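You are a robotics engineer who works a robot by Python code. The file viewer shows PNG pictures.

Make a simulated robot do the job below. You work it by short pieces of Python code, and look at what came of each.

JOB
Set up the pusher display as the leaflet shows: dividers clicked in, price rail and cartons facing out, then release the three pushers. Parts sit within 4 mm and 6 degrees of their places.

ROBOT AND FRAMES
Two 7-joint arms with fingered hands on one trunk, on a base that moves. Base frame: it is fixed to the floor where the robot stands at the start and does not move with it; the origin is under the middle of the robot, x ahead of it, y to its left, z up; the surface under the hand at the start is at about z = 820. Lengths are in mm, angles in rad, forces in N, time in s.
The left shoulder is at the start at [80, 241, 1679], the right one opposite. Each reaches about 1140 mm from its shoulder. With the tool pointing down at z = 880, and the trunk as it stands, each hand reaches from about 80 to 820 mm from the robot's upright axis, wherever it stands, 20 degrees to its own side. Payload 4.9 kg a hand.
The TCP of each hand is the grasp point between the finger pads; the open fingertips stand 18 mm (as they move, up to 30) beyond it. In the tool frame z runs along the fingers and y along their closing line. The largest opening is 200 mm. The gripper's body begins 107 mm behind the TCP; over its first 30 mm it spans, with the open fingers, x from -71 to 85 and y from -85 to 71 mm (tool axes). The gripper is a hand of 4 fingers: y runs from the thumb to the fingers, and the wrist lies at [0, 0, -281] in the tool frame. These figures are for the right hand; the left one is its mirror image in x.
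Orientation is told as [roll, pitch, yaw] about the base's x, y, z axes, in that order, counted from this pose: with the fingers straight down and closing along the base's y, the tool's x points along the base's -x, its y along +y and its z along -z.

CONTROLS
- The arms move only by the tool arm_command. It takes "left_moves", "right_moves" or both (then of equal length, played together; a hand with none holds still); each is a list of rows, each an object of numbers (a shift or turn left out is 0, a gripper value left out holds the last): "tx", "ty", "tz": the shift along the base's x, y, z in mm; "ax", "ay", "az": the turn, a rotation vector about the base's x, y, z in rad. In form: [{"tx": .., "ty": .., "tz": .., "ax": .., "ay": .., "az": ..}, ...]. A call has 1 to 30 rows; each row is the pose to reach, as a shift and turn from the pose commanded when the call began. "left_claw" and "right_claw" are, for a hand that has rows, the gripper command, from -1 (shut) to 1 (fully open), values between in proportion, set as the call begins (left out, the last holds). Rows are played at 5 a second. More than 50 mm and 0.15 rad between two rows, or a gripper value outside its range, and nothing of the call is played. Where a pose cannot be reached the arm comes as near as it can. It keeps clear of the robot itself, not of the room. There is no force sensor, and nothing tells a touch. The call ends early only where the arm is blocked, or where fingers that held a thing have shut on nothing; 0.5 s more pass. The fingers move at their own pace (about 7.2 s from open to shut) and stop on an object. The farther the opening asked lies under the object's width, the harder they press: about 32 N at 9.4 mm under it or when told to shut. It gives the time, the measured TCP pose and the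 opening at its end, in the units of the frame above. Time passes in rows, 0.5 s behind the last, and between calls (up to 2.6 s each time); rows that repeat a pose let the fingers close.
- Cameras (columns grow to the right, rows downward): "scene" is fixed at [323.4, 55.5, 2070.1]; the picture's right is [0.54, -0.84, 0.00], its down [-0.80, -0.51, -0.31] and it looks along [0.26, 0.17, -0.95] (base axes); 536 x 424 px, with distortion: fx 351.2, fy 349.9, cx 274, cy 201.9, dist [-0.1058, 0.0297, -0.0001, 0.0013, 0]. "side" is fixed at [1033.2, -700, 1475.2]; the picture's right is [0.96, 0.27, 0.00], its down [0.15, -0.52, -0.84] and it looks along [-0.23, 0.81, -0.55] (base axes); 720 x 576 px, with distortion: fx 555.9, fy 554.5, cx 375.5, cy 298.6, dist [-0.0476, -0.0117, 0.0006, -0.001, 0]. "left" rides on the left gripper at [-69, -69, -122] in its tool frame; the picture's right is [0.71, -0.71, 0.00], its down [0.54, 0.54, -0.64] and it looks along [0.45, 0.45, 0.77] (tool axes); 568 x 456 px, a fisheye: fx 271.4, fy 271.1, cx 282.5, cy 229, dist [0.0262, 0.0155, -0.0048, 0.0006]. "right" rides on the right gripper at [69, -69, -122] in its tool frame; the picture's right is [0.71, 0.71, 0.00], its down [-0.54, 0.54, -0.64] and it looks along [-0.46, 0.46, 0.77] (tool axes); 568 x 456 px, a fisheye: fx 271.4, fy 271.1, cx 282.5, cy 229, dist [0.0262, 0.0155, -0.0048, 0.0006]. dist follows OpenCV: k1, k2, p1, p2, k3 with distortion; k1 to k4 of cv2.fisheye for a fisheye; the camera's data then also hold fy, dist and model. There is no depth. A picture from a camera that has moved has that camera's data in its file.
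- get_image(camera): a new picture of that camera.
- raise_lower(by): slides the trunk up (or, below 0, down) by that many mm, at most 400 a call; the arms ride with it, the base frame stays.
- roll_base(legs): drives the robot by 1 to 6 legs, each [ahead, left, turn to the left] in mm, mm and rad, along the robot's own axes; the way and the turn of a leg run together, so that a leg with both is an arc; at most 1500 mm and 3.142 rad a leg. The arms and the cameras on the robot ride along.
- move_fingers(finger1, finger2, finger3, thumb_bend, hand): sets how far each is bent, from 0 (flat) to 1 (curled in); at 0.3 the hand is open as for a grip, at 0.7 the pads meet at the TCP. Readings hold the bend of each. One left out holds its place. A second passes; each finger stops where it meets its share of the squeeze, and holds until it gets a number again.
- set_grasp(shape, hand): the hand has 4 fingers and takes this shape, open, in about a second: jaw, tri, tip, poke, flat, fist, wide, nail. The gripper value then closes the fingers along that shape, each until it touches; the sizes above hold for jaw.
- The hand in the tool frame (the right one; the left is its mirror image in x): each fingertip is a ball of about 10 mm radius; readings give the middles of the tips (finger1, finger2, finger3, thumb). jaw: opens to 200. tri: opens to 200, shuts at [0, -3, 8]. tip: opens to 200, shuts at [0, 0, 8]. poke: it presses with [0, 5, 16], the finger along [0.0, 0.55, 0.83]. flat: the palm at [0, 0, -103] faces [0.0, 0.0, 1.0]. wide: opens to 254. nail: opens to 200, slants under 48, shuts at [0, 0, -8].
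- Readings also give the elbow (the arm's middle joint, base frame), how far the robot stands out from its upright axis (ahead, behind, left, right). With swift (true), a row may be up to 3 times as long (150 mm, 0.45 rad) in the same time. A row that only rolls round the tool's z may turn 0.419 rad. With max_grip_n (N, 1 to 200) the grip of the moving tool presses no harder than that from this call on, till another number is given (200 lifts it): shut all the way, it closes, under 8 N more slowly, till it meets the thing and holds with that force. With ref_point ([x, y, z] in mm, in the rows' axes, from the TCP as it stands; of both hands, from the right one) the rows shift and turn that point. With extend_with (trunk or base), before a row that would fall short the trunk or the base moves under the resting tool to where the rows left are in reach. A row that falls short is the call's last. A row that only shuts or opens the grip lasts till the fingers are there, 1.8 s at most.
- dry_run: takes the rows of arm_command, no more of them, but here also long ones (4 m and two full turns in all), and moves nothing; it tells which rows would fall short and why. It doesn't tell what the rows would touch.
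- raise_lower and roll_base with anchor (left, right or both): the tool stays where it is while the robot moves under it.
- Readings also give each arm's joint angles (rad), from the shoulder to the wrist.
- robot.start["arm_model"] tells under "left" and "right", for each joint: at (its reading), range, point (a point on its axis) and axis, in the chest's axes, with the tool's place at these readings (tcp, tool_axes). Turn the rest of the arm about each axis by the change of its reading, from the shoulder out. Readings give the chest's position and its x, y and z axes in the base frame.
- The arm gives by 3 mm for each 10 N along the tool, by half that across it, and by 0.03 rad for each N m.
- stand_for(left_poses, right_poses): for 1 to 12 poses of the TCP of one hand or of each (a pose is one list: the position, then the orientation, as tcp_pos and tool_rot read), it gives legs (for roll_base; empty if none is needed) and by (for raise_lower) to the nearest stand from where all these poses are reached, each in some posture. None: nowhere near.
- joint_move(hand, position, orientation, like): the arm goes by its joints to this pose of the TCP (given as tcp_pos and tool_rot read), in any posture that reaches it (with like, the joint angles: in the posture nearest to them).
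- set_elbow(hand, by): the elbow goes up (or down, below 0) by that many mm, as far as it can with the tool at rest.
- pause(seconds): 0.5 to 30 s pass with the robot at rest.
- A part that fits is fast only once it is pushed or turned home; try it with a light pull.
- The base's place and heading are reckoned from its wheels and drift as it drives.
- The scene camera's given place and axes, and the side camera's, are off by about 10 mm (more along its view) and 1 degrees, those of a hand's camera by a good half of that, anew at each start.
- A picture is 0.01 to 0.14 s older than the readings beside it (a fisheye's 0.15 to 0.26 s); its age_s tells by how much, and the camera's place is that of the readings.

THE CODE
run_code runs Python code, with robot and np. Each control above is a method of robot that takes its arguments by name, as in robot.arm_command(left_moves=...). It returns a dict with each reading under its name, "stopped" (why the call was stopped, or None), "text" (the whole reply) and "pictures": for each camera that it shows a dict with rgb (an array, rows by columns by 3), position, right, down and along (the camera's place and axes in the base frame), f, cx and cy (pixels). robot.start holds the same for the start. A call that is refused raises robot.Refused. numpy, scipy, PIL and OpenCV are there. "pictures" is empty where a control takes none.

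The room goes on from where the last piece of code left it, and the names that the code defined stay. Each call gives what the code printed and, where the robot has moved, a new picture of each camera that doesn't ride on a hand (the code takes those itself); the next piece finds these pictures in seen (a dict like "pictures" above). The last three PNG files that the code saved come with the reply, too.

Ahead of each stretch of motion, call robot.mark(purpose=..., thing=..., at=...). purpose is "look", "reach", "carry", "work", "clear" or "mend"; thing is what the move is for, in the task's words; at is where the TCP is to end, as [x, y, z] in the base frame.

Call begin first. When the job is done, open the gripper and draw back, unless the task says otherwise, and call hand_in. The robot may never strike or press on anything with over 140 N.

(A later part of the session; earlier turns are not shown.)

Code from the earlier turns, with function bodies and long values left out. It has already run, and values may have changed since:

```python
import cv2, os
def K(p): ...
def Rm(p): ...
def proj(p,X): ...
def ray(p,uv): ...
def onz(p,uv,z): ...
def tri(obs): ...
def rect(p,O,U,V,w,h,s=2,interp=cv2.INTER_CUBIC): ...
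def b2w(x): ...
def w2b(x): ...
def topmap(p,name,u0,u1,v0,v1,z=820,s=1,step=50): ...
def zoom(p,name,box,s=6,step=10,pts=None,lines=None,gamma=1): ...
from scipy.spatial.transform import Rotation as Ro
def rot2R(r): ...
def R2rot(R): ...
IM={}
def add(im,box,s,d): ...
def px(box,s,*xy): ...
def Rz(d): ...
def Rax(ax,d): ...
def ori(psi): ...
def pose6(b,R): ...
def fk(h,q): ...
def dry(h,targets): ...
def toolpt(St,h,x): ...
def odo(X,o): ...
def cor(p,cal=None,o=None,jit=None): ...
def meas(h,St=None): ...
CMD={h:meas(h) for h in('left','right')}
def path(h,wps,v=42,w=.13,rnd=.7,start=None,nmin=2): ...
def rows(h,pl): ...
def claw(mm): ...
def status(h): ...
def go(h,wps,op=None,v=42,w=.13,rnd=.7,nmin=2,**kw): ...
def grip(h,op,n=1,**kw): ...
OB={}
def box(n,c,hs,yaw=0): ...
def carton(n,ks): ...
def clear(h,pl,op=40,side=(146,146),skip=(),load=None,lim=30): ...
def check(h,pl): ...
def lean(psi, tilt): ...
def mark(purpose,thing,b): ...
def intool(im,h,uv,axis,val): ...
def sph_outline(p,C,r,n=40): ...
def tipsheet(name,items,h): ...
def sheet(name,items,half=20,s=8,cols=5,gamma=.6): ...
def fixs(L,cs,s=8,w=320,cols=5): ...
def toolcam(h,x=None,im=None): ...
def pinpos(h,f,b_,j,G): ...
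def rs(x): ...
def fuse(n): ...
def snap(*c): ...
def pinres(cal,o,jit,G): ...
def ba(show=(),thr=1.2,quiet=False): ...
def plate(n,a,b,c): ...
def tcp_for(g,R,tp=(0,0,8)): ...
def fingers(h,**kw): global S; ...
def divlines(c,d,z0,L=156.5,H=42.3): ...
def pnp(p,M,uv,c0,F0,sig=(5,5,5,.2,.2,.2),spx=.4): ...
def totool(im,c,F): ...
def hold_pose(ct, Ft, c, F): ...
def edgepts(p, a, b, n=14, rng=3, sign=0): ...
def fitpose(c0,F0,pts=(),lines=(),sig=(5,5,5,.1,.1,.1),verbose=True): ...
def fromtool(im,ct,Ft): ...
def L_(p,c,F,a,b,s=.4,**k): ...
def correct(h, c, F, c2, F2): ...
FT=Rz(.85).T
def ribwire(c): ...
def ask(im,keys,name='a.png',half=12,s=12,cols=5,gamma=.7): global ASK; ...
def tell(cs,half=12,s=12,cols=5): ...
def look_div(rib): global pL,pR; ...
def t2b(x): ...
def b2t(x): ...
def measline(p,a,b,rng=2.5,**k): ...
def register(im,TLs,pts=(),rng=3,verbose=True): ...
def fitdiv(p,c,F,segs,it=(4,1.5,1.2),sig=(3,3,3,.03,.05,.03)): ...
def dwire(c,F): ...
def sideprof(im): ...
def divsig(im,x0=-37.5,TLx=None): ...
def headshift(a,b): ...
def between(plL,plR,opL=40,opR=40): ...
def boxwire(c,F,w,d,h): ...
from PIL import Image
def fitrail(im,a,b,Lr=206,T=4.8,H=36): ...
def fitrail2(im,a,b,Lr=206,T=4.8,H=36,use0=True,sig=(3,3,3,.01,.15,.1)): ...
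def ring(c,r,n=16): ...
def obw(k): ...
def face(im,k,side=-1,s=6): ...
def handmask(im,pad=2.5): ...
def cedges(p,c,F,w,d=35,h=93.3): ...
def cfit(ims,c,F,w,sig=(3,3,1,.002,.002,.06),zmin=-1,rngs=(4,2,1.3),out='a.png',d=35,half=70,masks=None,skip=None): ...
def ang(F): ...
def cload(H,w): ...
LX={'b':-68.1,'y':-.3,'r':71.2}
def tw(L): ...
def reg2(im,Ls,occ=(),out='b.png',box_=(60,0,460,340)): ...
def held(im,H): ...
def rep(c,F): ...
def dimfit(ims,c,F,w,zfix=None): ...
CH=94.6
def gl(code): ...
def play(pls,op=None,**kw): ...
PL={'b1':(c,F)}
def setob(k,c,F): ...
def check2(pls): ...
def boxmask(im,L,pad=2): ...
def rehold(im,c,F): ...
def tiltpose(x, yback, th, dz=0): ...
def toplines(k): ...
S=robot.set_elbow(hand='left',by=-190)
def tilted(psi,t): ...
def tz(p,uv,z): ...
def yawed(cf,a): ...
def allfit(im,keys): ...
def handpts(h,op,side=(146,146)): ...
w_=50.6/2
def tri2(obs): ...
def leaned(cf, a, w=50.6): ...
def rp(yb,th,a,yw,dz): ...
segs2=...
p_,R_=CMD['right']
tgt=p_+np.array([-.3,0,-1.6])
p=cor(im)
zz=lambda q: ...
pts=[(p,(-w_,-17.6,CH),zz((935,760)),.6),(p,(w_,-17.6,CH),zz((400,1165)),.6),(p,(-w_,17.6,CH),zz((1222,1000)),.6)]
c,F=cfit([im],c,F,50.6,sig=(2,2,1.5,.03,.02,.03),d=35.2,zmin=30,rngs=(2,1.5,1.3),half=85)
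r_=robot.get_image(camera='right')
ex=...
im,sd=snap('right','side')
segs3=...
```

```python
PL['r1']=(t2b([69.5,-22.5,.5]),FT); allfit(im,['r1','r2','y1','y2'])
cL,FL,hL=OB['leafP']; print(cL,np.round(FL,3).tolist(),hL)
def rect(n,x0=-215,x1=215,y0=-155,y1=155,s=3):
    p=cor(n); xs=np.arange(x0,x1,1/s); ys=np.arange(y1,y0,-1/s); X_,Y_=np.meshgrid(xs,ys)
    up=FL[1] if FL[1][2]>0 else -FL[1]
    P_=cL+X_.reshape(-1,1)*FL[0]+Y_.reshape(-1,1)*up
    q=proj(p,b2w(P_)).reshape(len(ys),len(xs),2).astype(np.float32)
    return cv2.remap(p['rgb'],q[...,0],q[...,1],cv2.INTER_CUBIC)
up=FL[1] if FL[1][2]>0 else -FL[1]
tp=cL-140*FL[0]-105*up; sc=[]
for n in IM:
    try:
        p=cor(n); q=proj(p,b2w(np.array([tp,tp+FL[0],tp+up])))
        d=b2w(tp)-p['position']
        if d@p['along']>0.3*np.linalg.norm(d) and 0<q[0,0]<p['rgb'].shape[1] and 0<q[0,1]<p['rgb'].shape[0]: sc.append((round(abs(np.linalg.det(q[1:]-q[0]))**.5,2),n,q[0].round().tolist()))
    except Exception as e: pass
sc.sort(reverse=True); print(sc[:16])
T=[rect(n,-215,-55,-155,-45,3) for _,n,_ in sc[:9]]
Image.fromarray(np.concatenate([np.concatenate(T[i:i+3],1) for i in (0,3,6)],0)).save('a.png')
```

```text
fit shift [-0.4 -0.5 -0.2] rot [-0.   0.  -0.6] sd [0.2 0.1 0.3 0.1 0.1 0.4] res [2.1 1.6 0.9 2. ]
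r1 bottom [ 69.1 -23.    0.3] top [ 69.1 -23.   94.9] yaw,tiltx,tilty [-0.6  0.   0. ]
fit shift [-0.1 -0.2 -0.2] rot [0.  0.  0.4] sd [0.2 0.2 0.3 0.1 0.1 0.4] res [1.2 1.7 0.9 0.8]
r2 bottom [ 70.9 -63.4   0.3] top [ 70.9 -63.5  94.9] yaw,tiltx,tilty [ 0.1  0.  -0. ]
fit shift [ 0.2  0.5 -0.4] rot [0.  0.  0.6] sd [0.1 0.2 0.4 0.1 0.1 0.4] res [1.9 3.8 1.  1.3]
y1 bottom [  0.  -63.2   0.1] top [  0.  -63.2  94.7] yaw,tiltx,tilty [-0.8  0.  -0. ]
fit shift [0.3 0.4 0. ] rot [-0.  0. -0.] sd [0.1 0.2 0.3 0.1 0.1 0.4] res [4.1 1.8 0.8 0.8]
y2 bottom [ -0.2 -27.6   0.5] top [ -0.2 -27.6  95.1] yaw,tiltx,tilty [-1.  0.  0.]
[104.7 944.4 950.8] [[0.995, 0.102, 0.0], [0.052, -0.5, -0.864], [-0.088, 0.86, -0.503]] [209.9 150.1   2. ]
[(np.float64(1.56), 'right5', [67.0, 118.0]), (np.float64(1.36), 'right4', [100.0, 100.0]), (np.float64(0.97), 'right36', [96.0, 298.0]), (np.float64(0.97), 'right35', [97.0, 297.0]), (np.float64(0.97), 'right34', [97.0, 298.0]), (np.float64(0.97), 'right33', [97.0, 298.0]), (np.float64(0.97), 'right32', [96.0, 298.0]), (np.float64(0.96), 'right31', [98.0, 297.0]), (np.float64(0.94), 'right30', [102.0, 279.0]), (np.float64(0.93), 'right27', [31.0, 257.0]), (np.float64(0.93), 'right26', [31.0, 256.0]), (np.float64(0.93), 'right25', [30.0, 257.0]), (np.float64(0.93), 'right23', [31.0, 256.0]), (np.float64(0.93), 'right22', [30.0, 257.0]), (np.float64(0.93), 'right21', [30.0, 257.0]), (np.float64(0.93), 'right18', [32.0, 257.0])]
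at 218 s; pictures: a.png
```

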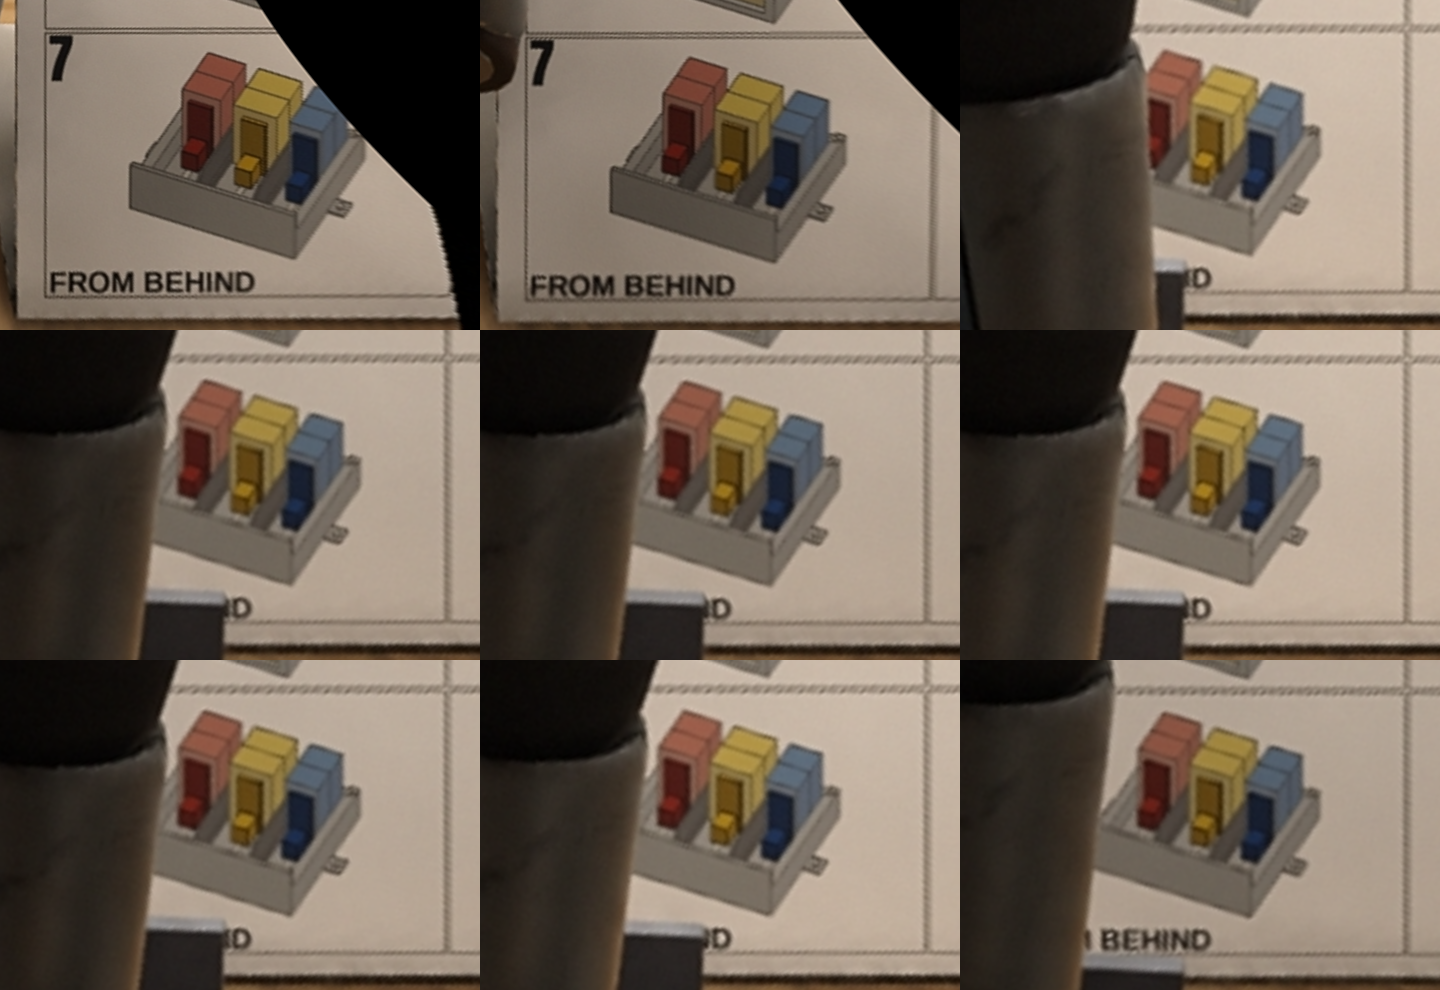

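```python
def pw(k,y=59): return boxwire(t2b([LX[k],y+2,1]),FT,32,4,81)
T=[np.array(zoom(cor(n),None,bx,5,20,lines=pw('r')+pw('y')+pw('b'),gamma=.7)) for n,bx in (('right87',(280,60,490,240)),('right83',(290,90,500,270)))]
Image.fromarray(np.concatenate(T,0)).save('a.png')
def Rp(t,a,psi=-89.15): return Ro.from_rotvec(b2w(np.radians(a)*FT[1])).as_matrix()@Ro.from_rotvec(b2w(-np.radians(t)*FT[0])).as_matrix()@ori(psi)
print(w2b(CMD['right'][1].T).round(3).tolist(), w2b(Rp(9,0).T).round(3).tolist())
def cage(k,y,z,R): return t2b([LX[k],y,z])-w2b(R@np.array([0,0,8.])),R   # y,z: middle between the two tips
for t in (10,15,20):
    R_=Rp(t,4)
    for y,z in ((61,74),(40,74),(34,76),(30,80)):
        print(t,y,z,end=' '); clear('right',[cage('r',y,z,R_)],(17,17),side=(144.3,-1),skip=('pr',),lim=22)
```

```text
[[-1.0, 0.017, 0.019], [0.014, 0.988, -0.155], [-0.022, -0.155, -0.988]] [[-1.0, -0.015, -0.0], [-0.015, 0.988, -0.156], [0.002, -0.156, -0.988]]
10 61 74 clear 1 {'backwall': (13.2, 'f2tip', 0), 'pb': (10.4, 'f1tip', 0)}
10 40 74 clear 1 {'pb': (15.2, 'f1tip', 0), 'r1': (5.6, 'thb', 0)}
10 34 76 clear 1 {'pb': (20.6, 'f1tip', 0), 'r1': (1.8, 'thb', 0)}
10 30 80 clear 1 {'r1': (1.0, 'thtip', 0)}
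15 61 74 clear 1 {'backwall': (11.8, 'f2tip', 0), 'pb': (10.1, 'f1tip', 0)}
15 40 74 clear 1 {'pb': (14.0, 'f1tip', 0), 'r1': (9.4, 'thb', 0)}
15 34 76 clear 1 {'pb': (19.2, 'f1tip', 0), 'r1': (5.1, 'thb', 0)}
15 30 80 clear 1 {'r1': (3.5, 'thtip', 0)}
20 61 74 clear 1 {'backwall': (10.0, 'f2tip', 0), 'pb': (9.8, 'f1tip', 0)}
20 40 74 clear 1 {'backwall': (19.8, 'f2b', 0), 'pb': (12.7, 'f1tip', 0), 'r1': (12.6, 'thb', 0)}
20 34 76 clear 1 {'pb': (17.7, 'f1tip', 0), 'r1': (8.4, 'thtip', 0)}
20 30 80 clear 1 {'r1': (5.8, 'thtip', 0)}
at 218 s; pictures: a.png
```

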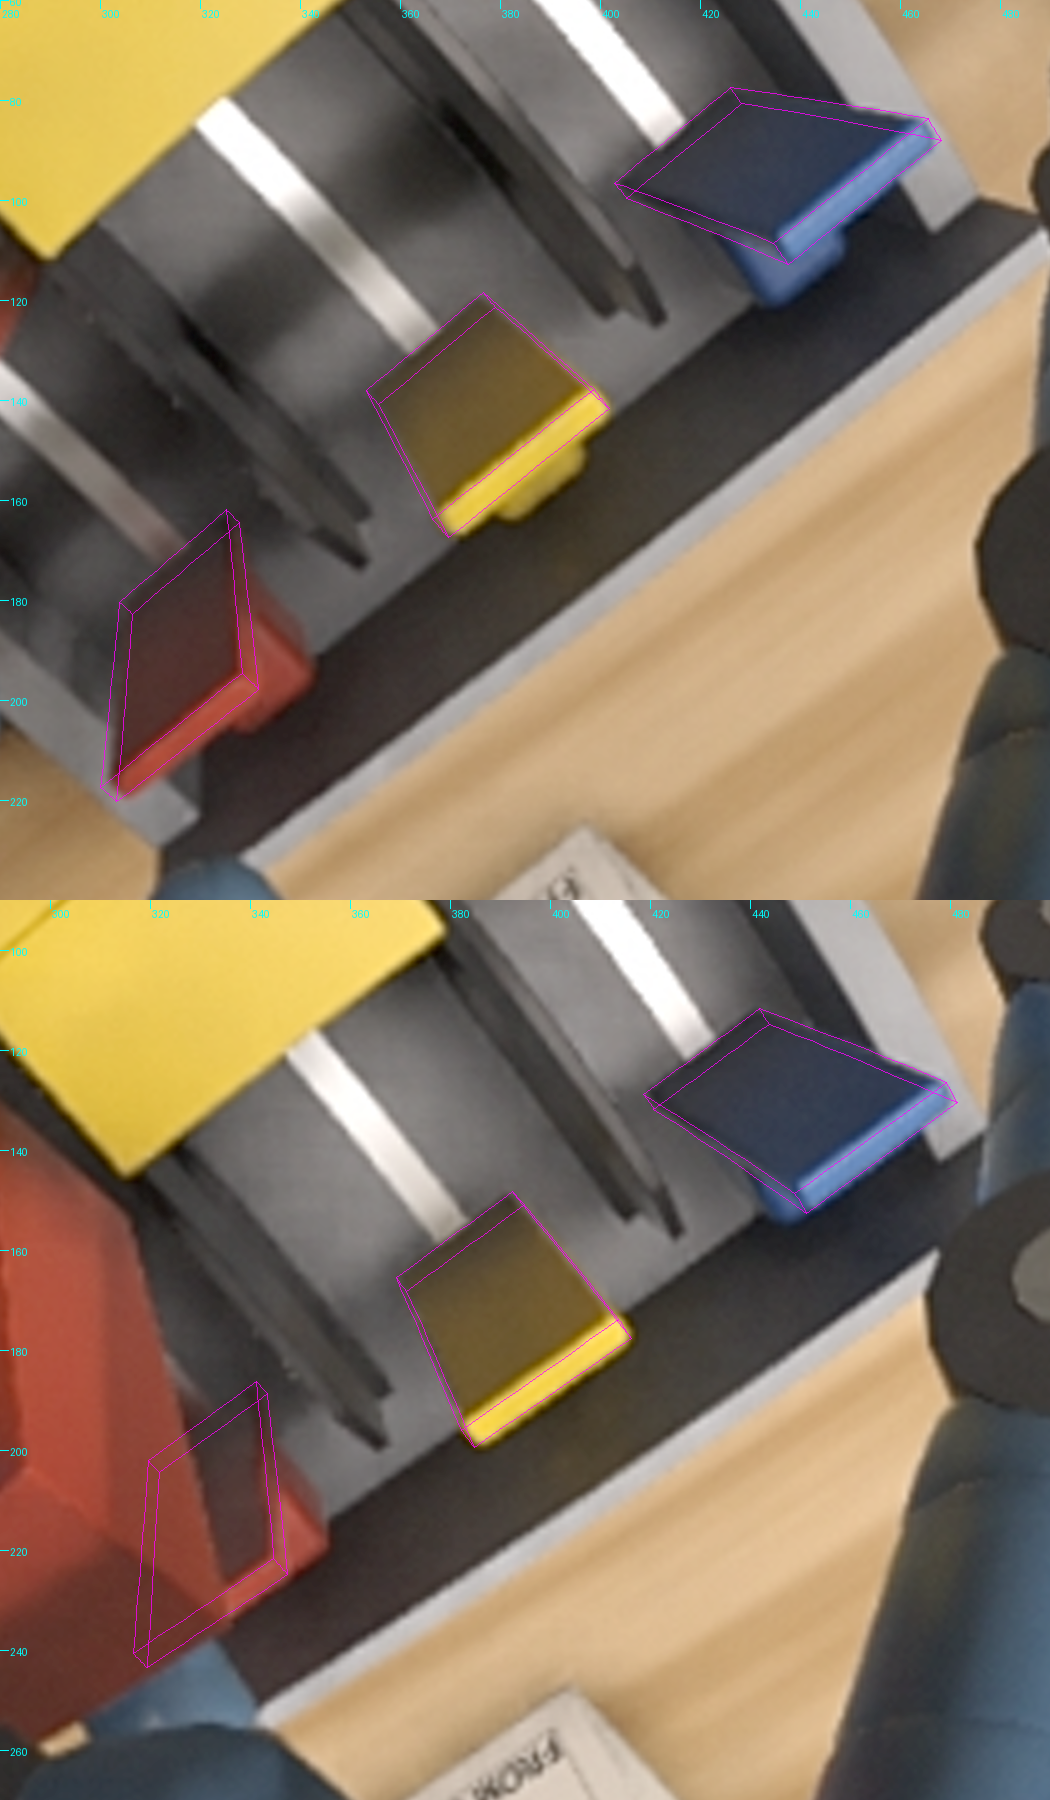

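```python
RP=Rp(16,4)
OFF=np.array([1.5,-1.2,1.5])
g=cage('r',60,74,RP); g=(g[0]+OFF,RP)
pl=path('right',[(g[0]+[0,-2,32],RP),g],v=18,w=.06)
clear('right',pl,(33,22),side=(144.3,-1),lim=25); check2({'right':pl})
for k in 'yb':
    check2({'right':path('right',[g,(cage(k,60,110,RP)[0],RP),cage(k,60,74,RP),cage(k,28,80,RP),cage(k,28,120,RP)],v=25)})
```

```text
clear 6 {'leafD': (24.8, 'lobe', 0), 'pr': (10.9, 'thtip', 5), 'backwall': (0.8, 'f2tip', 5), 'pb': (11.4, 'f1tip', 5), 'r1': (24.6, 'thb', 5)}
6 every row is in reach
right fingertips at the last pose, as now bent (base frame): [[596.0, 464.0, 933.0], [674.0, 342.0, 893.0], [654.0, 356.0, 967.0], [628.0, 321.0, 914.0]]
right max step 16.2 0.045
12 every row is in reach
right fingertips at the last pose, as now bent (base frame): [[539.0, 519.0, 977.0], [618.0, 397.0, 937.0], [597.0, 412.0, 1012.0], [571.0, 376.0, 958.0]]
right max step 23.4 0.044
15 every row is in reach
right fingertips at the last pose, as now bent (base frame): [[513.0, 582.0, 977.0], [592.0, 460.0, 937.0], [571.0, 474.0, 1012.0], [545.0, 439.0, 958.0]]
right max step 24.1 0.043
at 218 s; pictures: scene, side
```

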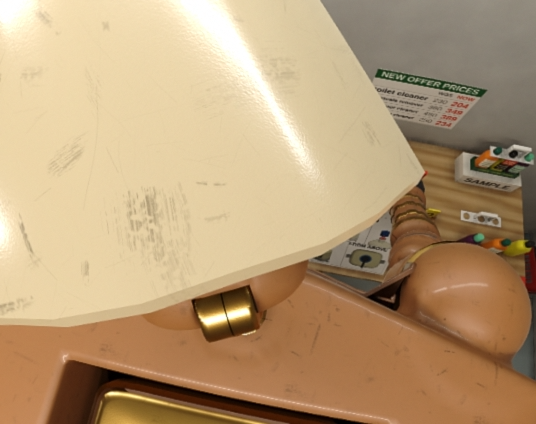

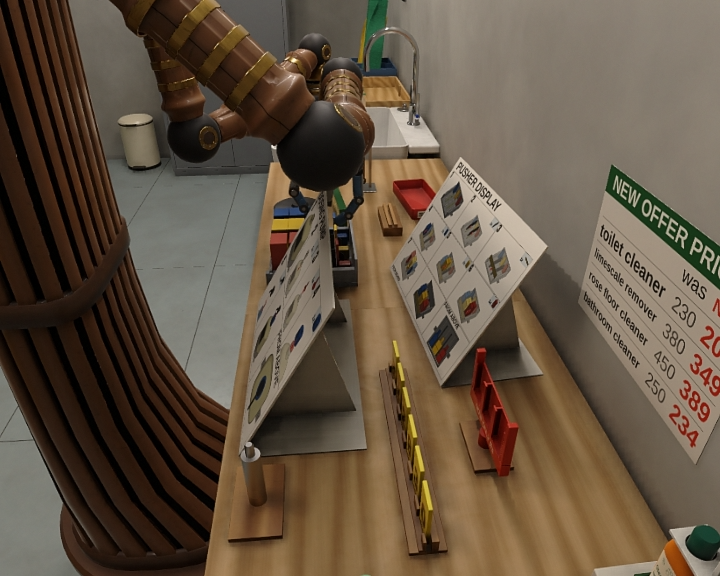

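```python
mark('reach','red pusher',g[0])
fingers('right',finger2=.664,thumb_bend=.660)
pl=path('right',[(g[0]+[0,0,36],RP),(g[0]+[0,0,26],RP)],v=18,w=.06)
play({'right':pl},max_grip_n=18)
def tipsT(im,h='right'):
    o=[]
    for t_ in S[h+'_fingertips']:
        c_,_=held(im,(np.array(t_,float),np.eye(3))); o.append(b2t(c_))
    return np.array(o)
def plines(k,y=58.7): return [((LX[k]-13,y,82),(LX[k]+13,y,82)),((LX[k]-13,y+4.2,82),(LX[k]+13,y+4.2,82))]
im,=snap('right')
segs4=sum([toplines(k) for k in ('y2','r2','r1')],[])+[((4,5,.2),(4,45,.2)),((-4,5,.2),(-4,45,.2)),((-92.6,0,32),(-92.6,45,32)),((-105.5,0,32),(-105.5,45,32)),((67.4,5,.2),(67.4,45,.2)),((75.4,5,.2),(75.4,45,.2))]+plines('y')+plines('b')
register(im,segs4,rng=4); print(tipsT(im))
zoom(cor(im),'a.png',(110,0,510,400),3,20,lines=tw(segs4)+pw('r'),gamma=.7)
```

```text
right tcp [-66.6 698.1 978.2] err [-0.1  0.6 -0.3] roterr [0.11, -0.32, 0.16] w 132.0 elbow [ 352.4  697.5 1260.2] q [0.326, 0.82, -1.726, 1.824, 0.963, -1.618, 1.569] 
  tips [[144.3, -0.2, -12.7], [-0.4, 30.7, 8.8], [25.6, -0.3, -57.2], [0.5, -17.5, 1.9]] bend [0.0, 0.62, 1.0, 0.65] chest z 1569.3 t 218.9
right tcp [-66.3 723.2 936.4] err [-1.2 -1.  -0.9] roterr [-0.15, -0.22, -0.08] w 132.6 elbow [ 349.   690.7 1253.3] q [0.33, 0.789, -1.679, 1.628, 1.072, -1.531, 1.337] 
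  tips [[144.3, -0.2, -12.7], [-0.1, 20.7, 9.0], [25.6, -0.3, -57.2], [0.4, -16.1, 5.0]] bend [0.0, 0.66, 1.0, 0.66] chest z 1569.3 t 220.3
snap ['right88']
reg right88 [-1.8  1.4 -1.6] [-0.33, 0.02, -0.58] [4.9 1.3 0.9 3.8 0.5 0.4 0.5 2.9 0.8 0.7 3.5 1.2 0.6 2.4 1.2 2.  2.4 0.8 2.4 3.9 0.9 1.7]
[[-72.6  64.2 127.2]
 [ 69.8  79.6  91.8]
 [ 48.3  77.6 162.7]
 [ 70.4  45.3 105.9]]
at 220 s; pictures: scene, side, a.png
```

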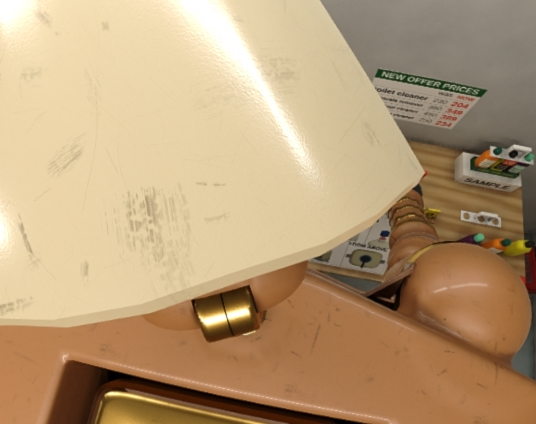

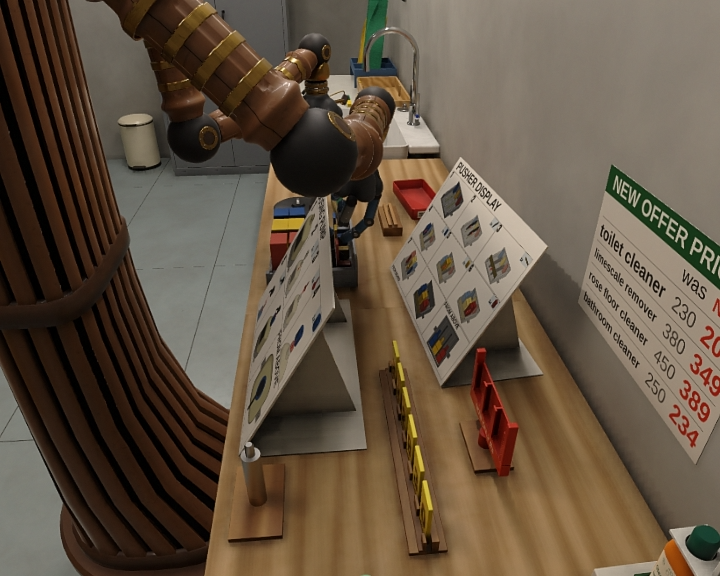

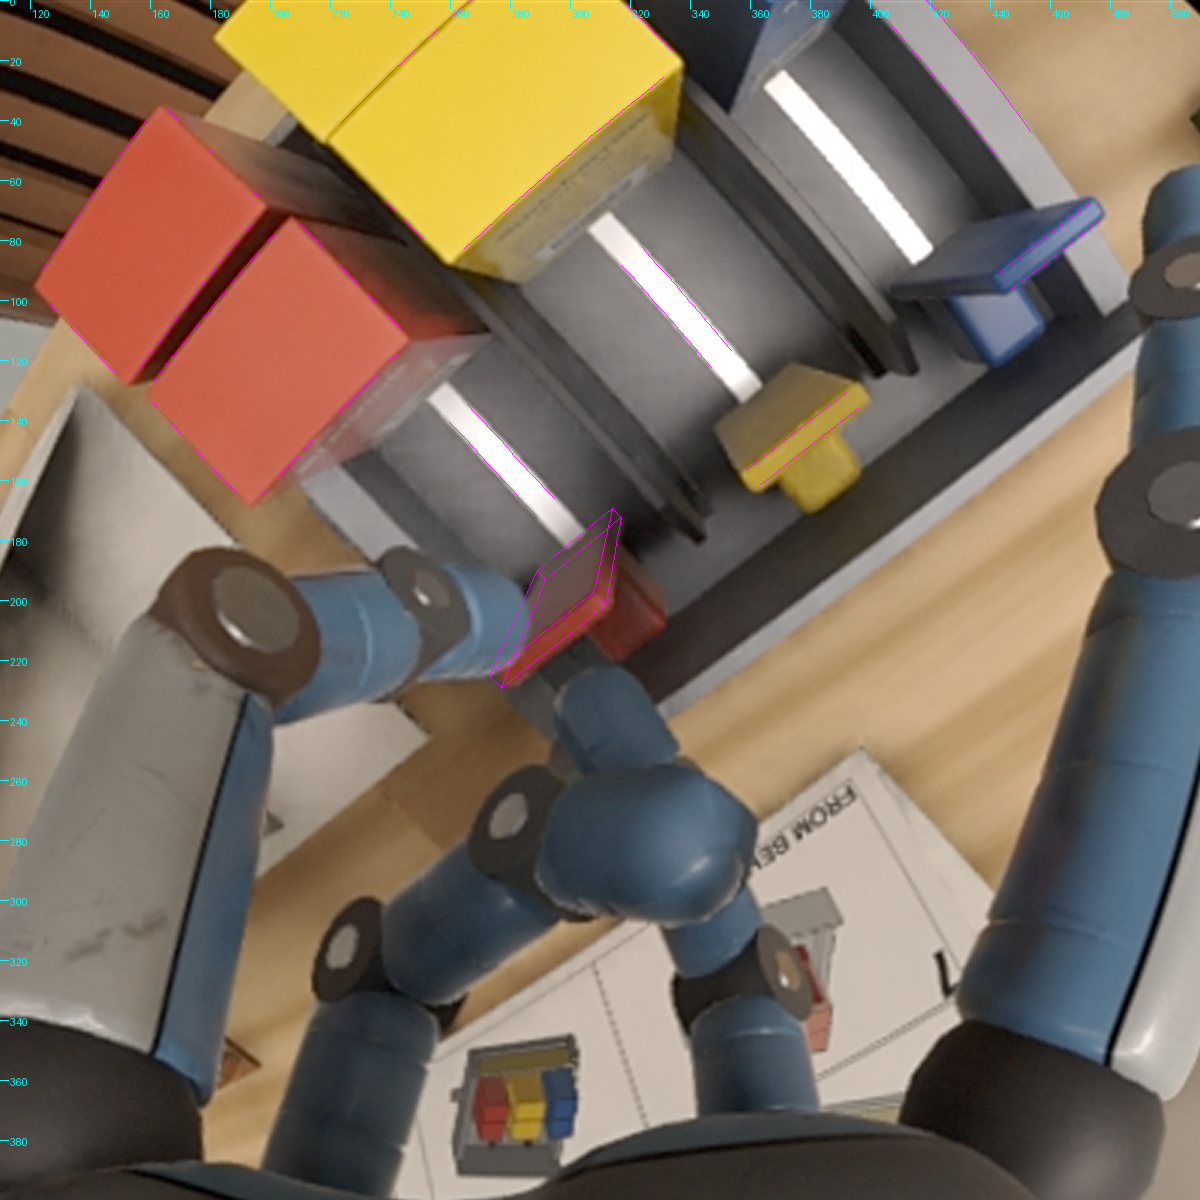

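```python
b0=CMD['right'][0].copy()
def rel(b,L,R): return [(b+FT[0]*x+FT[1]*y+[0,0,z],R) for x,y,z in L]
pl=rel(b0,((0,-1,-8),(0,-2,-19),(0,-3.5,-26),(0,-7,-27),(0,-11,-27),(0,-15,-27)),RP)
clear('right',pl,(21,17),side=(144.3,-1),skip=('pr',),lim=25)
mark('work','red pusher',pl[-1][0]); play({'right':pl})
im,sd=snap('right','side'); register(im,segs4,rng=4); print(tipsT(im))
zoom(cor(im),'a.png',(110,0,510,400),3,20,lines=tw(segs4)+pw('r'),gamma=.7)
zoom(cor(sd),'b.png',(255,150,385,300),7,20,gamma=.7)
```

```text
clear 6 {'backwall': (13.1, 'f2tip', 2), 'pb': (10.4, 'f1tip', 3), 'r1': (13.6, 'thb', 5)}
right tcp [-64.4 708.3 910.1] err [ 0.5 -1.  -0.2] roterr [-0.04, -0.22, -0.08] w 132.7 elbow [ 347.6  678.7 1240.6] q [0.339, 0.759, -1.721, 1.609, 1.038, -1.491, 1.335] 
  tips [[144.3, -0.2, -12.7], [0.1, 19.1, 8.0], [25.6, -0.3, -57.2], [0.2, -16.5, 5.5]] bend [0.0, 0.66, 1.0, 0.66] chest z 1569.4 t 222.0
snap ['right89', 'side89']
reg right89 [-1.6  1.4 -2.4] [-0.18, 0.05, -0.38] [4.4 1.7 1.2 3.1 0.3 1.3 0.9 1.6 0.7 4.4 1.7 2.1 0.9 2.8 1.6 0.9 2.7 1.7 5.1 4.3 4.4 4. ]
[[-71.9  49.1 100.2]
 [ 70.4  62.8  66. ]
 [ 49.2  62.1 135.5]
 [ 71.2  29.3  78.2]]
at 223 s; pictures: scene, side, a.png, b.png
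```

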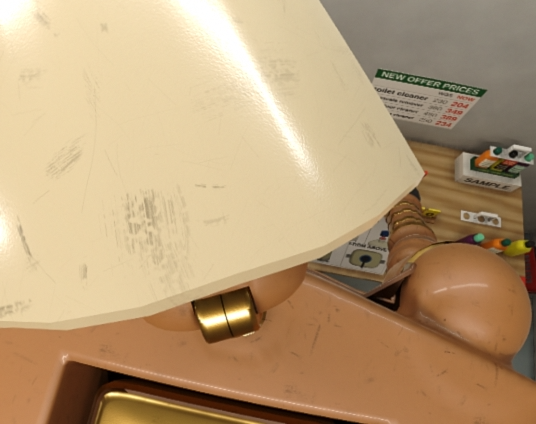

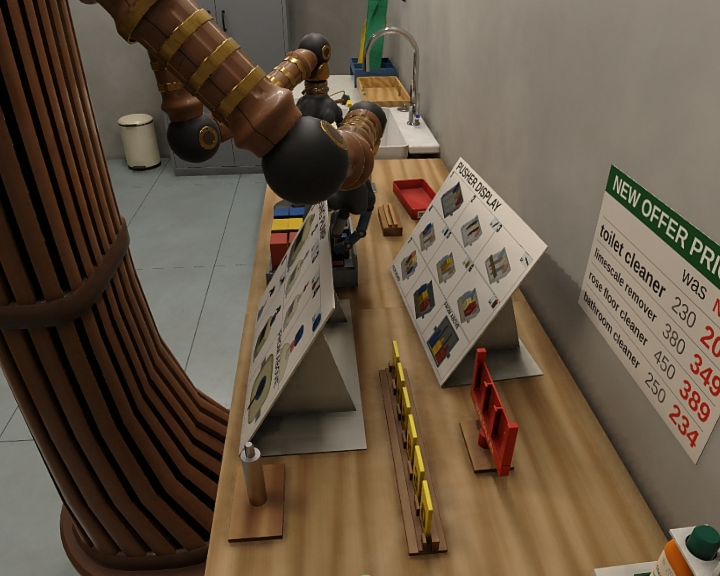

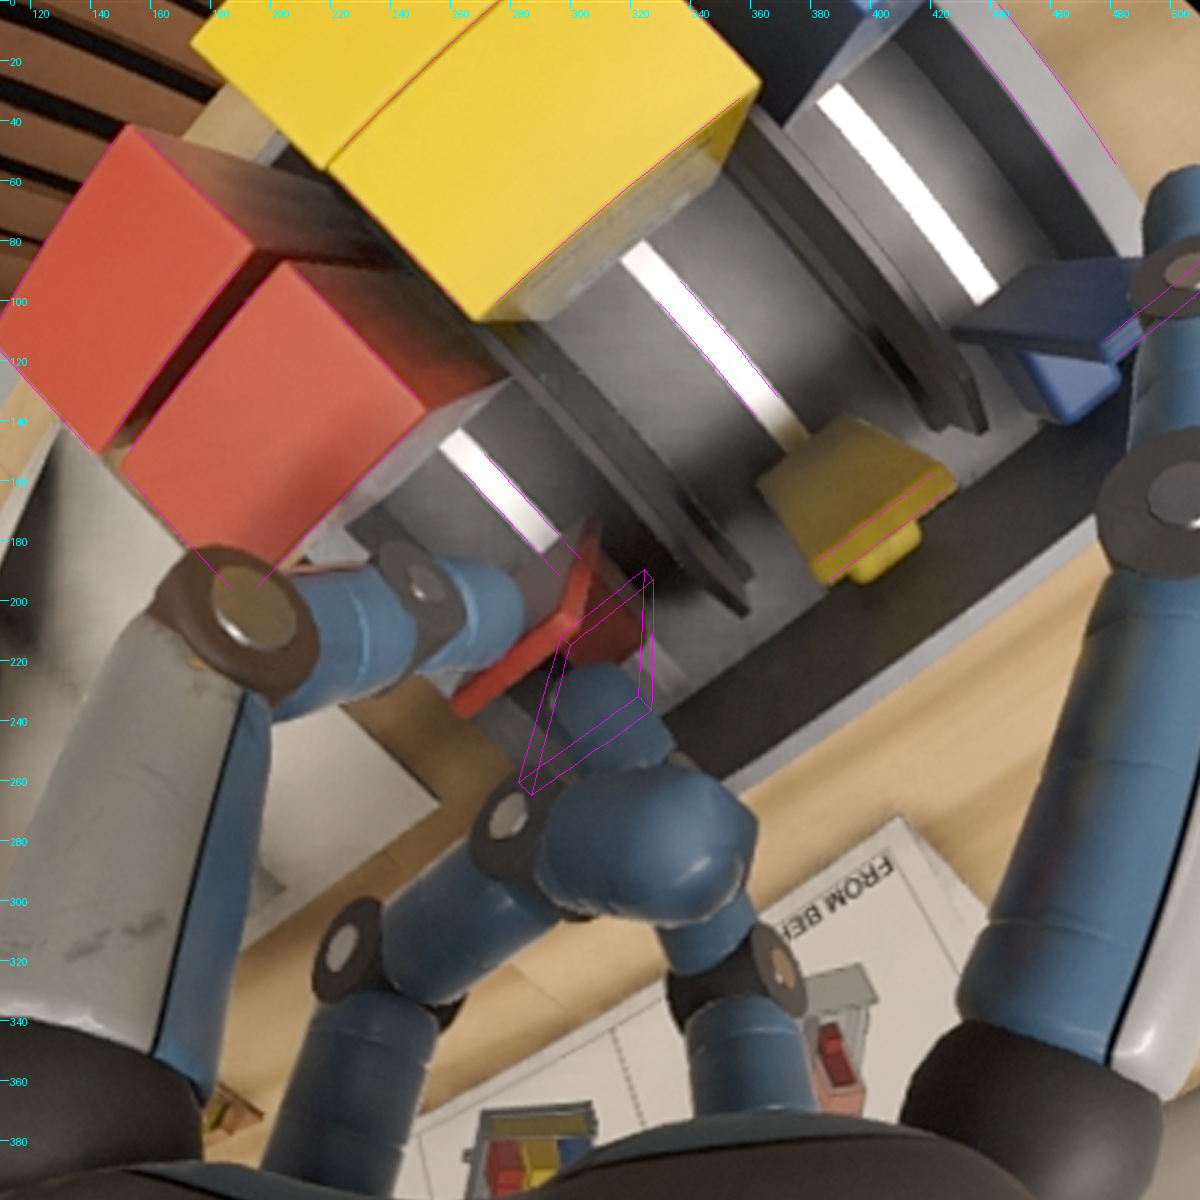

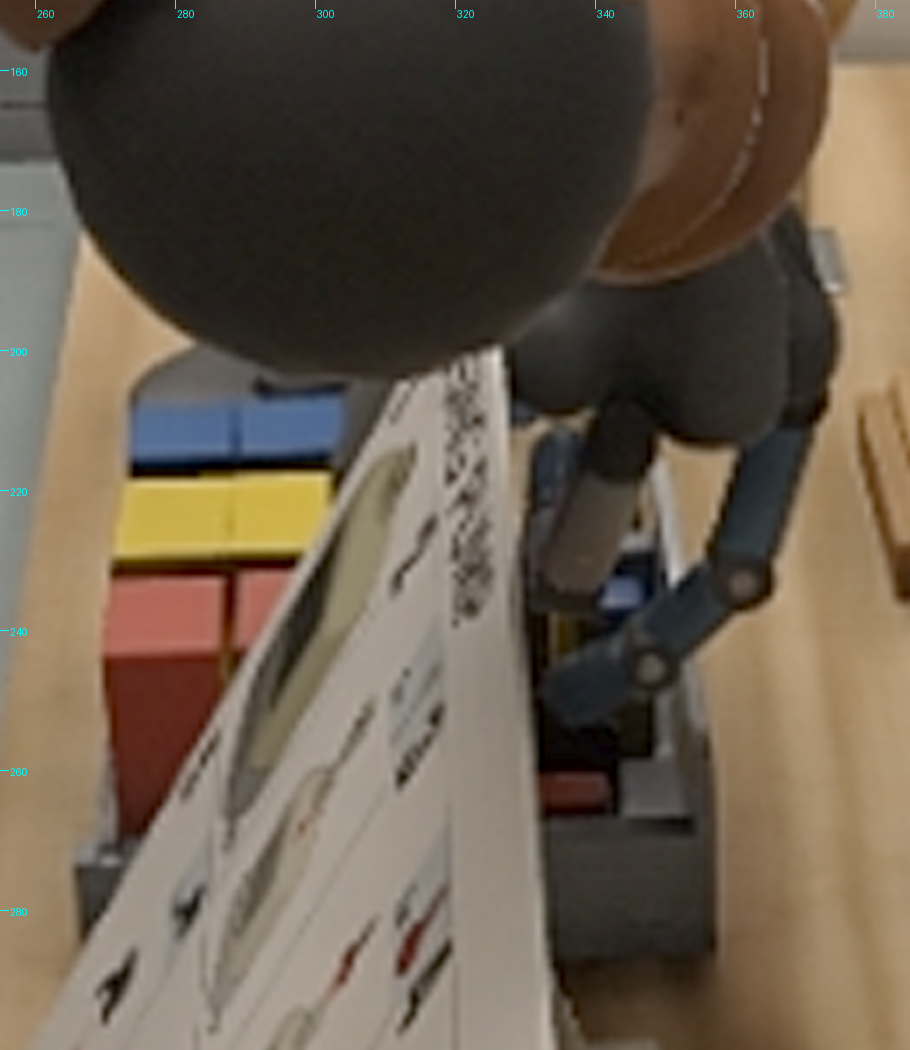

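```python
status('left')
pL,RL=meas('left'); print([ (pL+w2b(RL@np.array(t))).round().tolist() for t in S['left_fingertips']], 'cam',(pL+w2b(RL@np.array([-69,-69,-122]))).round())
for k in 'ryb':
    b=b0+FT[0]*(LX[k]-LX['r']); print(k,b.round(),'f1',(b+w2b(RP@np.array([144,0,-12.7]))).round(),'cam',(b+w2b(RP@np.array([69,-69,-122]))).round())
```

```text
left tcp [-464.5  688.5  964.2] err [-4.5 -1.5 -0.8] roterr [-0.34, -0.06, 0.02] w 130.9 elbow [-165.8  425.1 1124.3] q [-1.131, 0.145, 1.932, 2.026, -0.148, -1.97, 2.283] 
  tips [[-139.2, 0.4, -9.8], [-0.1, 38.4, 8.1], [52.1, -1.1, 8.4], [-0.6, -39.0, 8.1]] bend [0.07, 0.58, 0.53, 0.58] chest z 1569.4 t 222.0
[[-604.0, 686.0, 974.0], [-464.0, 650.0, 956.0], [-412.0, 691.0, 956.0], [-466.0, 727.0, 956.0]] cam [-535.  757. 1086.]
r [-65. 724. 937.] f1 [-208.  726.  959.] cam [-124.  691. 1078.]
y [-137.  723.  937.] f1 [-279.  725.  959.] cam [-195.  690. 1078.]
b [-204.  722.  937.] f1 [-347.  724.  959.] cam [-263.  689. 1078.]
at 223 s; pictures: none, as the robot has not moved
```

```python
pl=rel(b0,((0,-20,-26.5),(0,-25,-25.5),(0,-29,-22),(0,-33,-17.5),(0,-36,-13),(0,-36,-7)),RP)
clear('right',pl,(19,16.5),side=(144.3,-1),skip=('pr',),lim=25)
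dx=LX['y']-LX['r']
pl2=rel(b0,((-3,-30,5),(-18,-20,12),(-42,-9,12),(dx+8,-2,8),(dx,0,1)),RP)
clear('right',pl2,(19,16.5),side=(144.3,-1),skip=('pr',),lim=25)
mark('work','red pusher',pl[-1][0]); play({'right':pl})
mark('reach','yellow pusher',pl2[-1][0]); play({'right':pl2})
im,sd=snap('right','side')
segs5=sum([toplines(k) for k in ('y2','y1','b2')],[])+[((4,5,.2),(4,45,.2)),((-4,5,.2),(-4,45,.2)),((-92.6,0,32),(-92.6,45,32)),((-105.5,0,32),(-105.5,45,32)),((-64,5,.2),(-64,45,.2)),((-72,5,.2),(-72,45,.2))]+plines('b')
register(im,segs5,rng=4); print(tipsT(im))
zoom(cor(im),'a.png',(60,0,460,400),3,20,lines=tw(segs5)+pw('y'),gamma=.7)
zoom(cor(sd),'b.png',(255,150,385,300),7,20,gamma=.7)
```

```text
clear 6 {'backwall': (23.2, 'f2b', 0), 'pb': (15.2, 'f1tip', 0), 'r1': (0.7, 'thtip', 4)}
clear 5 {'r1': (14.3, 'thtip', 0), 'py': (9.0, 'f2tip', 4)}
right tcp [-64.8 688.6 929.6] err [-0.2  0.3 -0.7] roterr [-0.04, -0.22, -0.08] w 132.6 elbow [ 355.9  675.4 1241.8] q [0.363, 0.764, -1.74, 1.695, 1.037, -1.524, 1.396] 
  tips [[144.3, -0.2, -12.7], [-0.9, 19.3, 8.4], [25.6, -0.3, -57.2], [-0.2, -17.0, 5.8]] bend [0.0, 0.66, 1.0, 0.66] chest z 1569.1 t 224.5
right tcp [-136.9  723.3  937.6] err [-0.3  0.1 -0.7] roterr [-0.15, -0.22, -0.08] w 132.6 elbow [ 282.6  705.2 1261.2] q [0.113, 0.815, -1.578, 1.491, 1.105, -1.496, 1.374] 
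  tips [[144.3, -0.2, -12.7], [-0.9, 19.3, 8.4], [25.6, -0.3, -57.2], [0.1, -16.8, 6.8]] bend [0.0, 0.66, 1.0, 0.66] chest z 1569.0 t 226.0
snap ['right90', 'side90']
reg right90 [-0.3  0.5 -1.6] [-0.14, 0.01, -0.14] [3.1 1.  1.8 1.3 2.4 0.9 2.7 2.  4.4 2.4 1.1 4.2 0.9 1.1 0.3 2.7 1.8 0.5 0.8 4. ]
[[-142.2   64.7  128.9]
 [   1.    77.9   93.9]
 [ -21.1   77.2  163.9]
 [   0.8   43.6  105.5]]
at 226 s; pictures: scene, side, a.png, b.png
```

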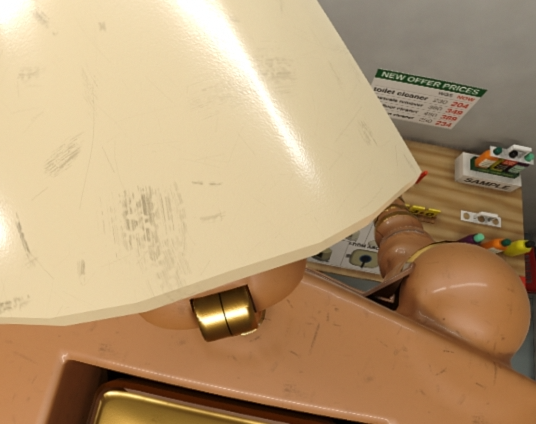

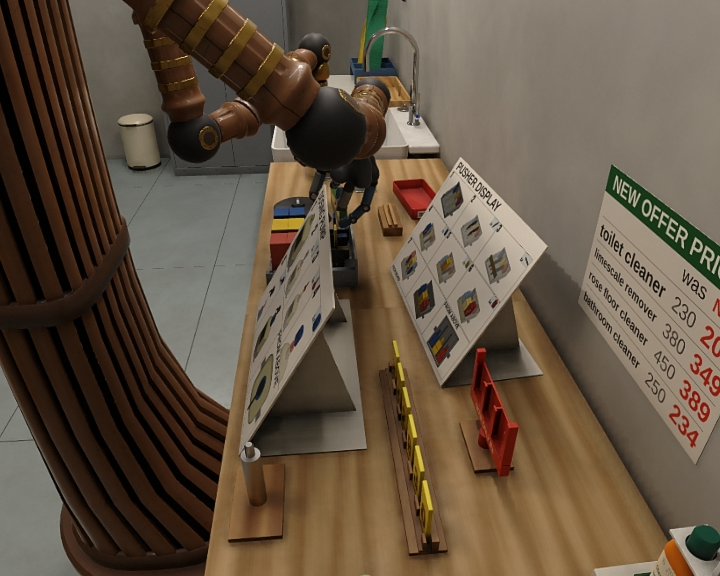

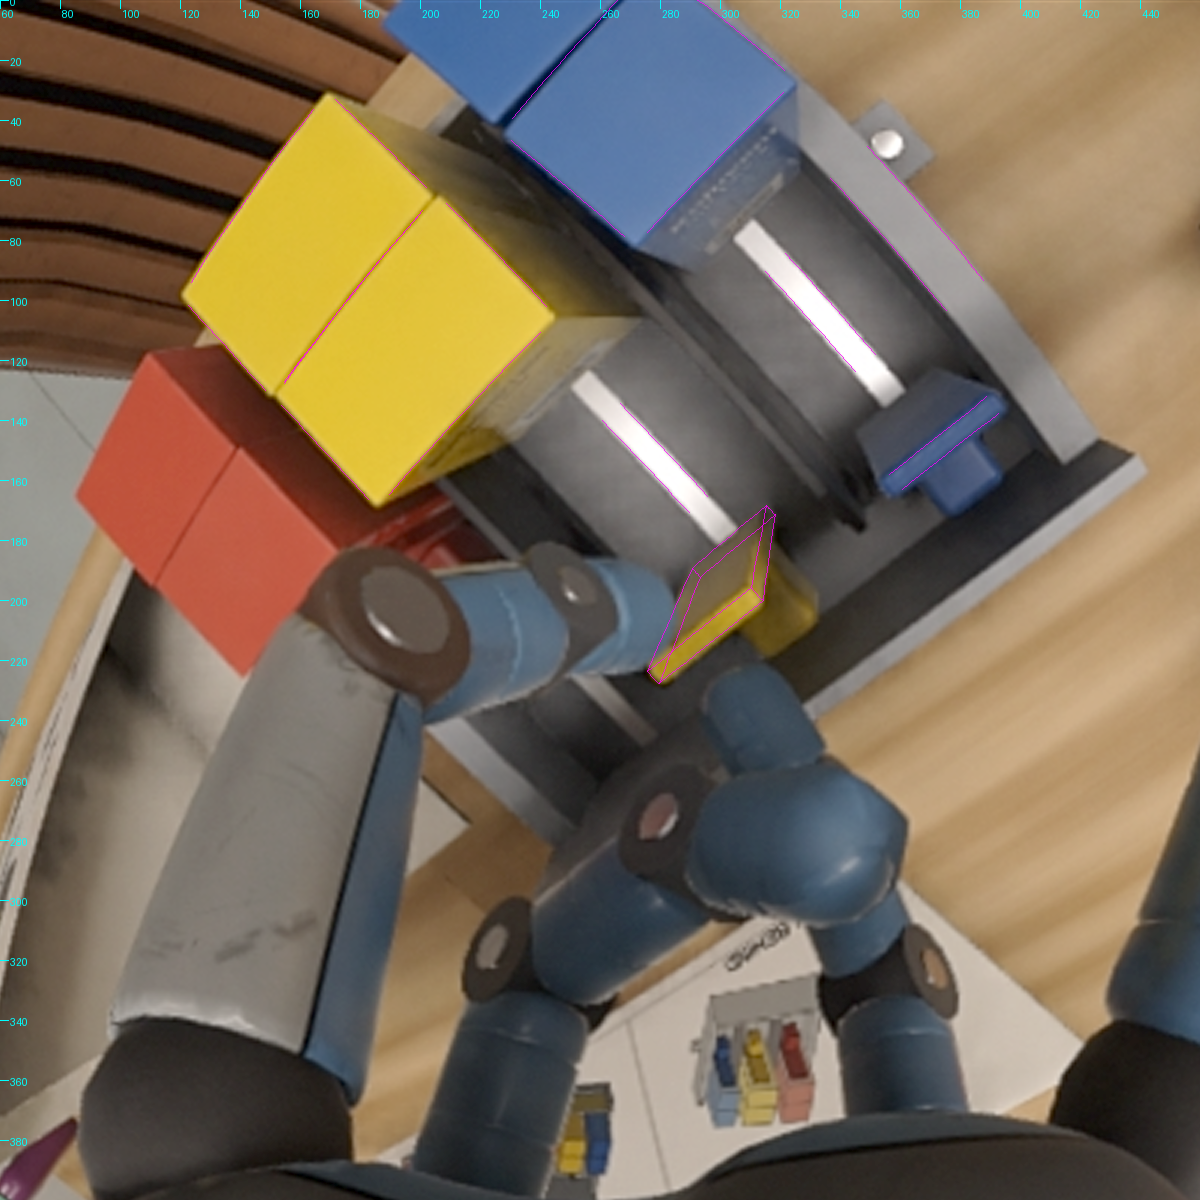

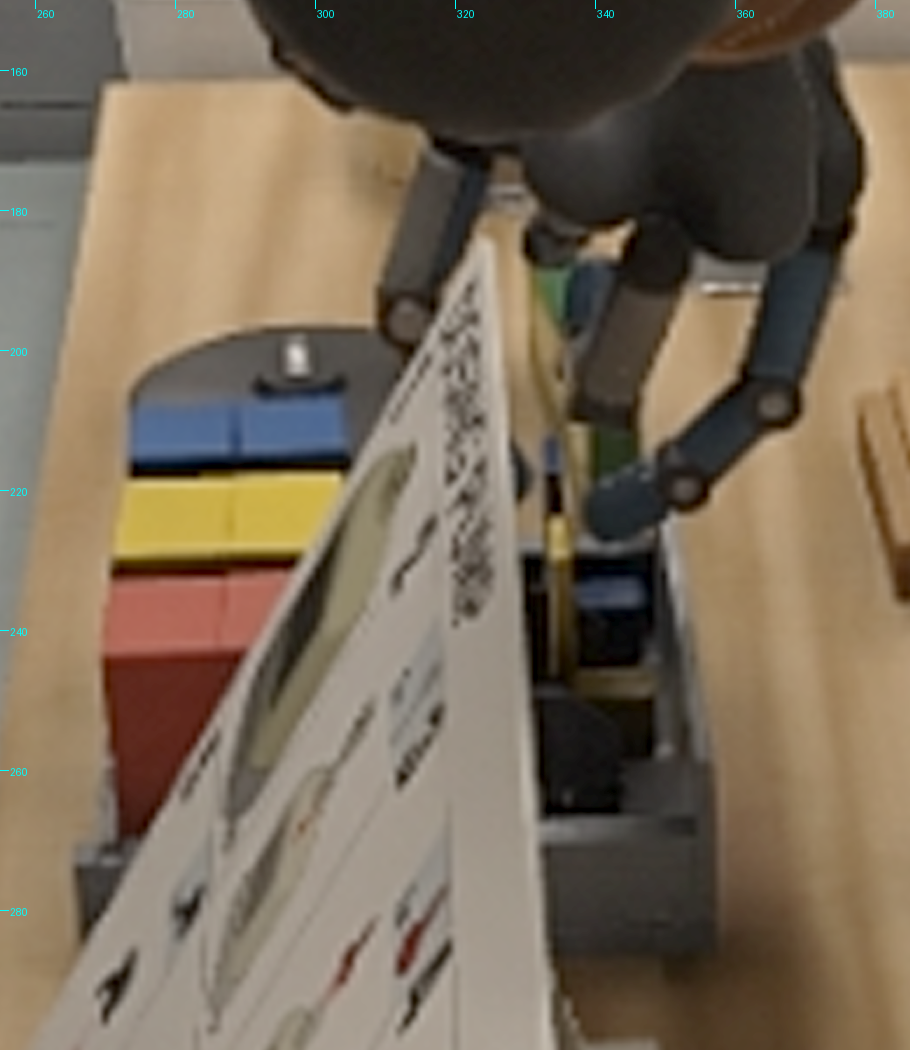

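```python
REL=((0,0,-8),(0,-1,-19),(0,-3,-26),(0,-7,-27),(0,-11,-27),(0,-16,-27),(0,-22,-26.5),(0,-27,-25.5),(0,-31,-22),(0,-35,-17.5),(0,-38,-13),(0,-38,-7))
b1_=b0+FT[0]*(dx-1)
pl=rel(b1_,REL,RP); clear('right',pl,(19,16.5),side=(144.3,-1),skip=('pr','py'),lim=25)
dx2=LX['b']-LX['y']
pl2=rel(b1_,((-3,-31,5),(-18,-20,12),(-40,-9,12),(dx2+8,-2,8),(dx2,0,1)),RP)
clear('right',pl2,(19,16.5),side=(144.3,-1),skip=('pr','py'),lim=25)
mark('work','yellow pusher',pl[-1][0]); play({'right':pl})
mark('reach','blue pusher',pl2[-1][0]); play({'right':pl2})
im,sd,il=snap('right','side','left')
segs5=sum([toplines(k) for k in ('b1','b2')],[])+[((-92.6,-30,32),(-92.6,65,32)),((-105.5,-30,32),(-105.5,65,32)),((-64,5,.2),(-64,45,.2)),((-72,5,.2),(-72,45,.2))]+plines('b')
register(im,segs5,rng=4); print(tipsT(im))
zoom(cor(im),'a.png',(20,0,568,400),2.5,20,lines=tw(segs5)+pw('b'),gamma=.7)
zoom(cor(sd),'b.png',(255,150,385,300),7,20,gamma=.7)
zoom(cor(il),'c.png',(0,0,568,456),2.5,20,gamma=.7)
```

```text
clear 12 {'backwall': (14.3, 'f2tip', 2), 'y2': (2.9, 'thtip', 10)}
clear 5 {'y2': (16.8, 'thtip', 0), 'pb': (9.2, 'f2tip', 4)}
right tcp [-138.4  685.6  930.6] err [-1.4  0.4  0.3] roterr [-0.1, -0.05, 0.03] w 132.8 elbow [ 286.8  690.4 1249.1] q [0.133, 0.773, -1.616, 1.555, 1.058, -1.494, 1.433] 
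  tips [[144.3, -0.2, -12.7], [1.7, 20.0, 8.9], [25.6, -0.3, -57.2], [0.2, -18.7, 6.7]] bend [0.0, 0.66, 1.0, 0.66] chest z 1569.2 t 228.8
right tcp [-206.6  723.1  937.9] err [-1.2  1.  -0.4] roterr [-0.27, -0.39, -0.07] w 132.7 elbow [ 212.6  712.1 1275.8] q [-0.099, 0.852, -1.478, 1.316, 1.141, -1.454, 1.377] 
  tips [[144.3, -0.2, -12.7], [1.7, 20.0, 8.9], [25.6, -0.3, -57.2], [-0.4, -17.4, 6.0]] bend [0.0, 0.66, 1.0, 0.67] chest z 1569.4 t 230.3
snap ['right91', 'side91', 'left91']
reg right91 [-0.4 -0.2 -1.3] [0.03, 0.02, -0.02] [0.9 0.7 3.4 3.  3.  0.8 3.  0.6 1.8 3.5 3.  0.5 3.3 2.1]
[[-211.5   65.   129.4]
 [ -70.9   78.3   94. ]
 [ -90.3   77.4  164.5]
 [ -67.9   43.3  107.1]]
at 230 s; pictures: scene, side, a.png, b.png, c.png
```

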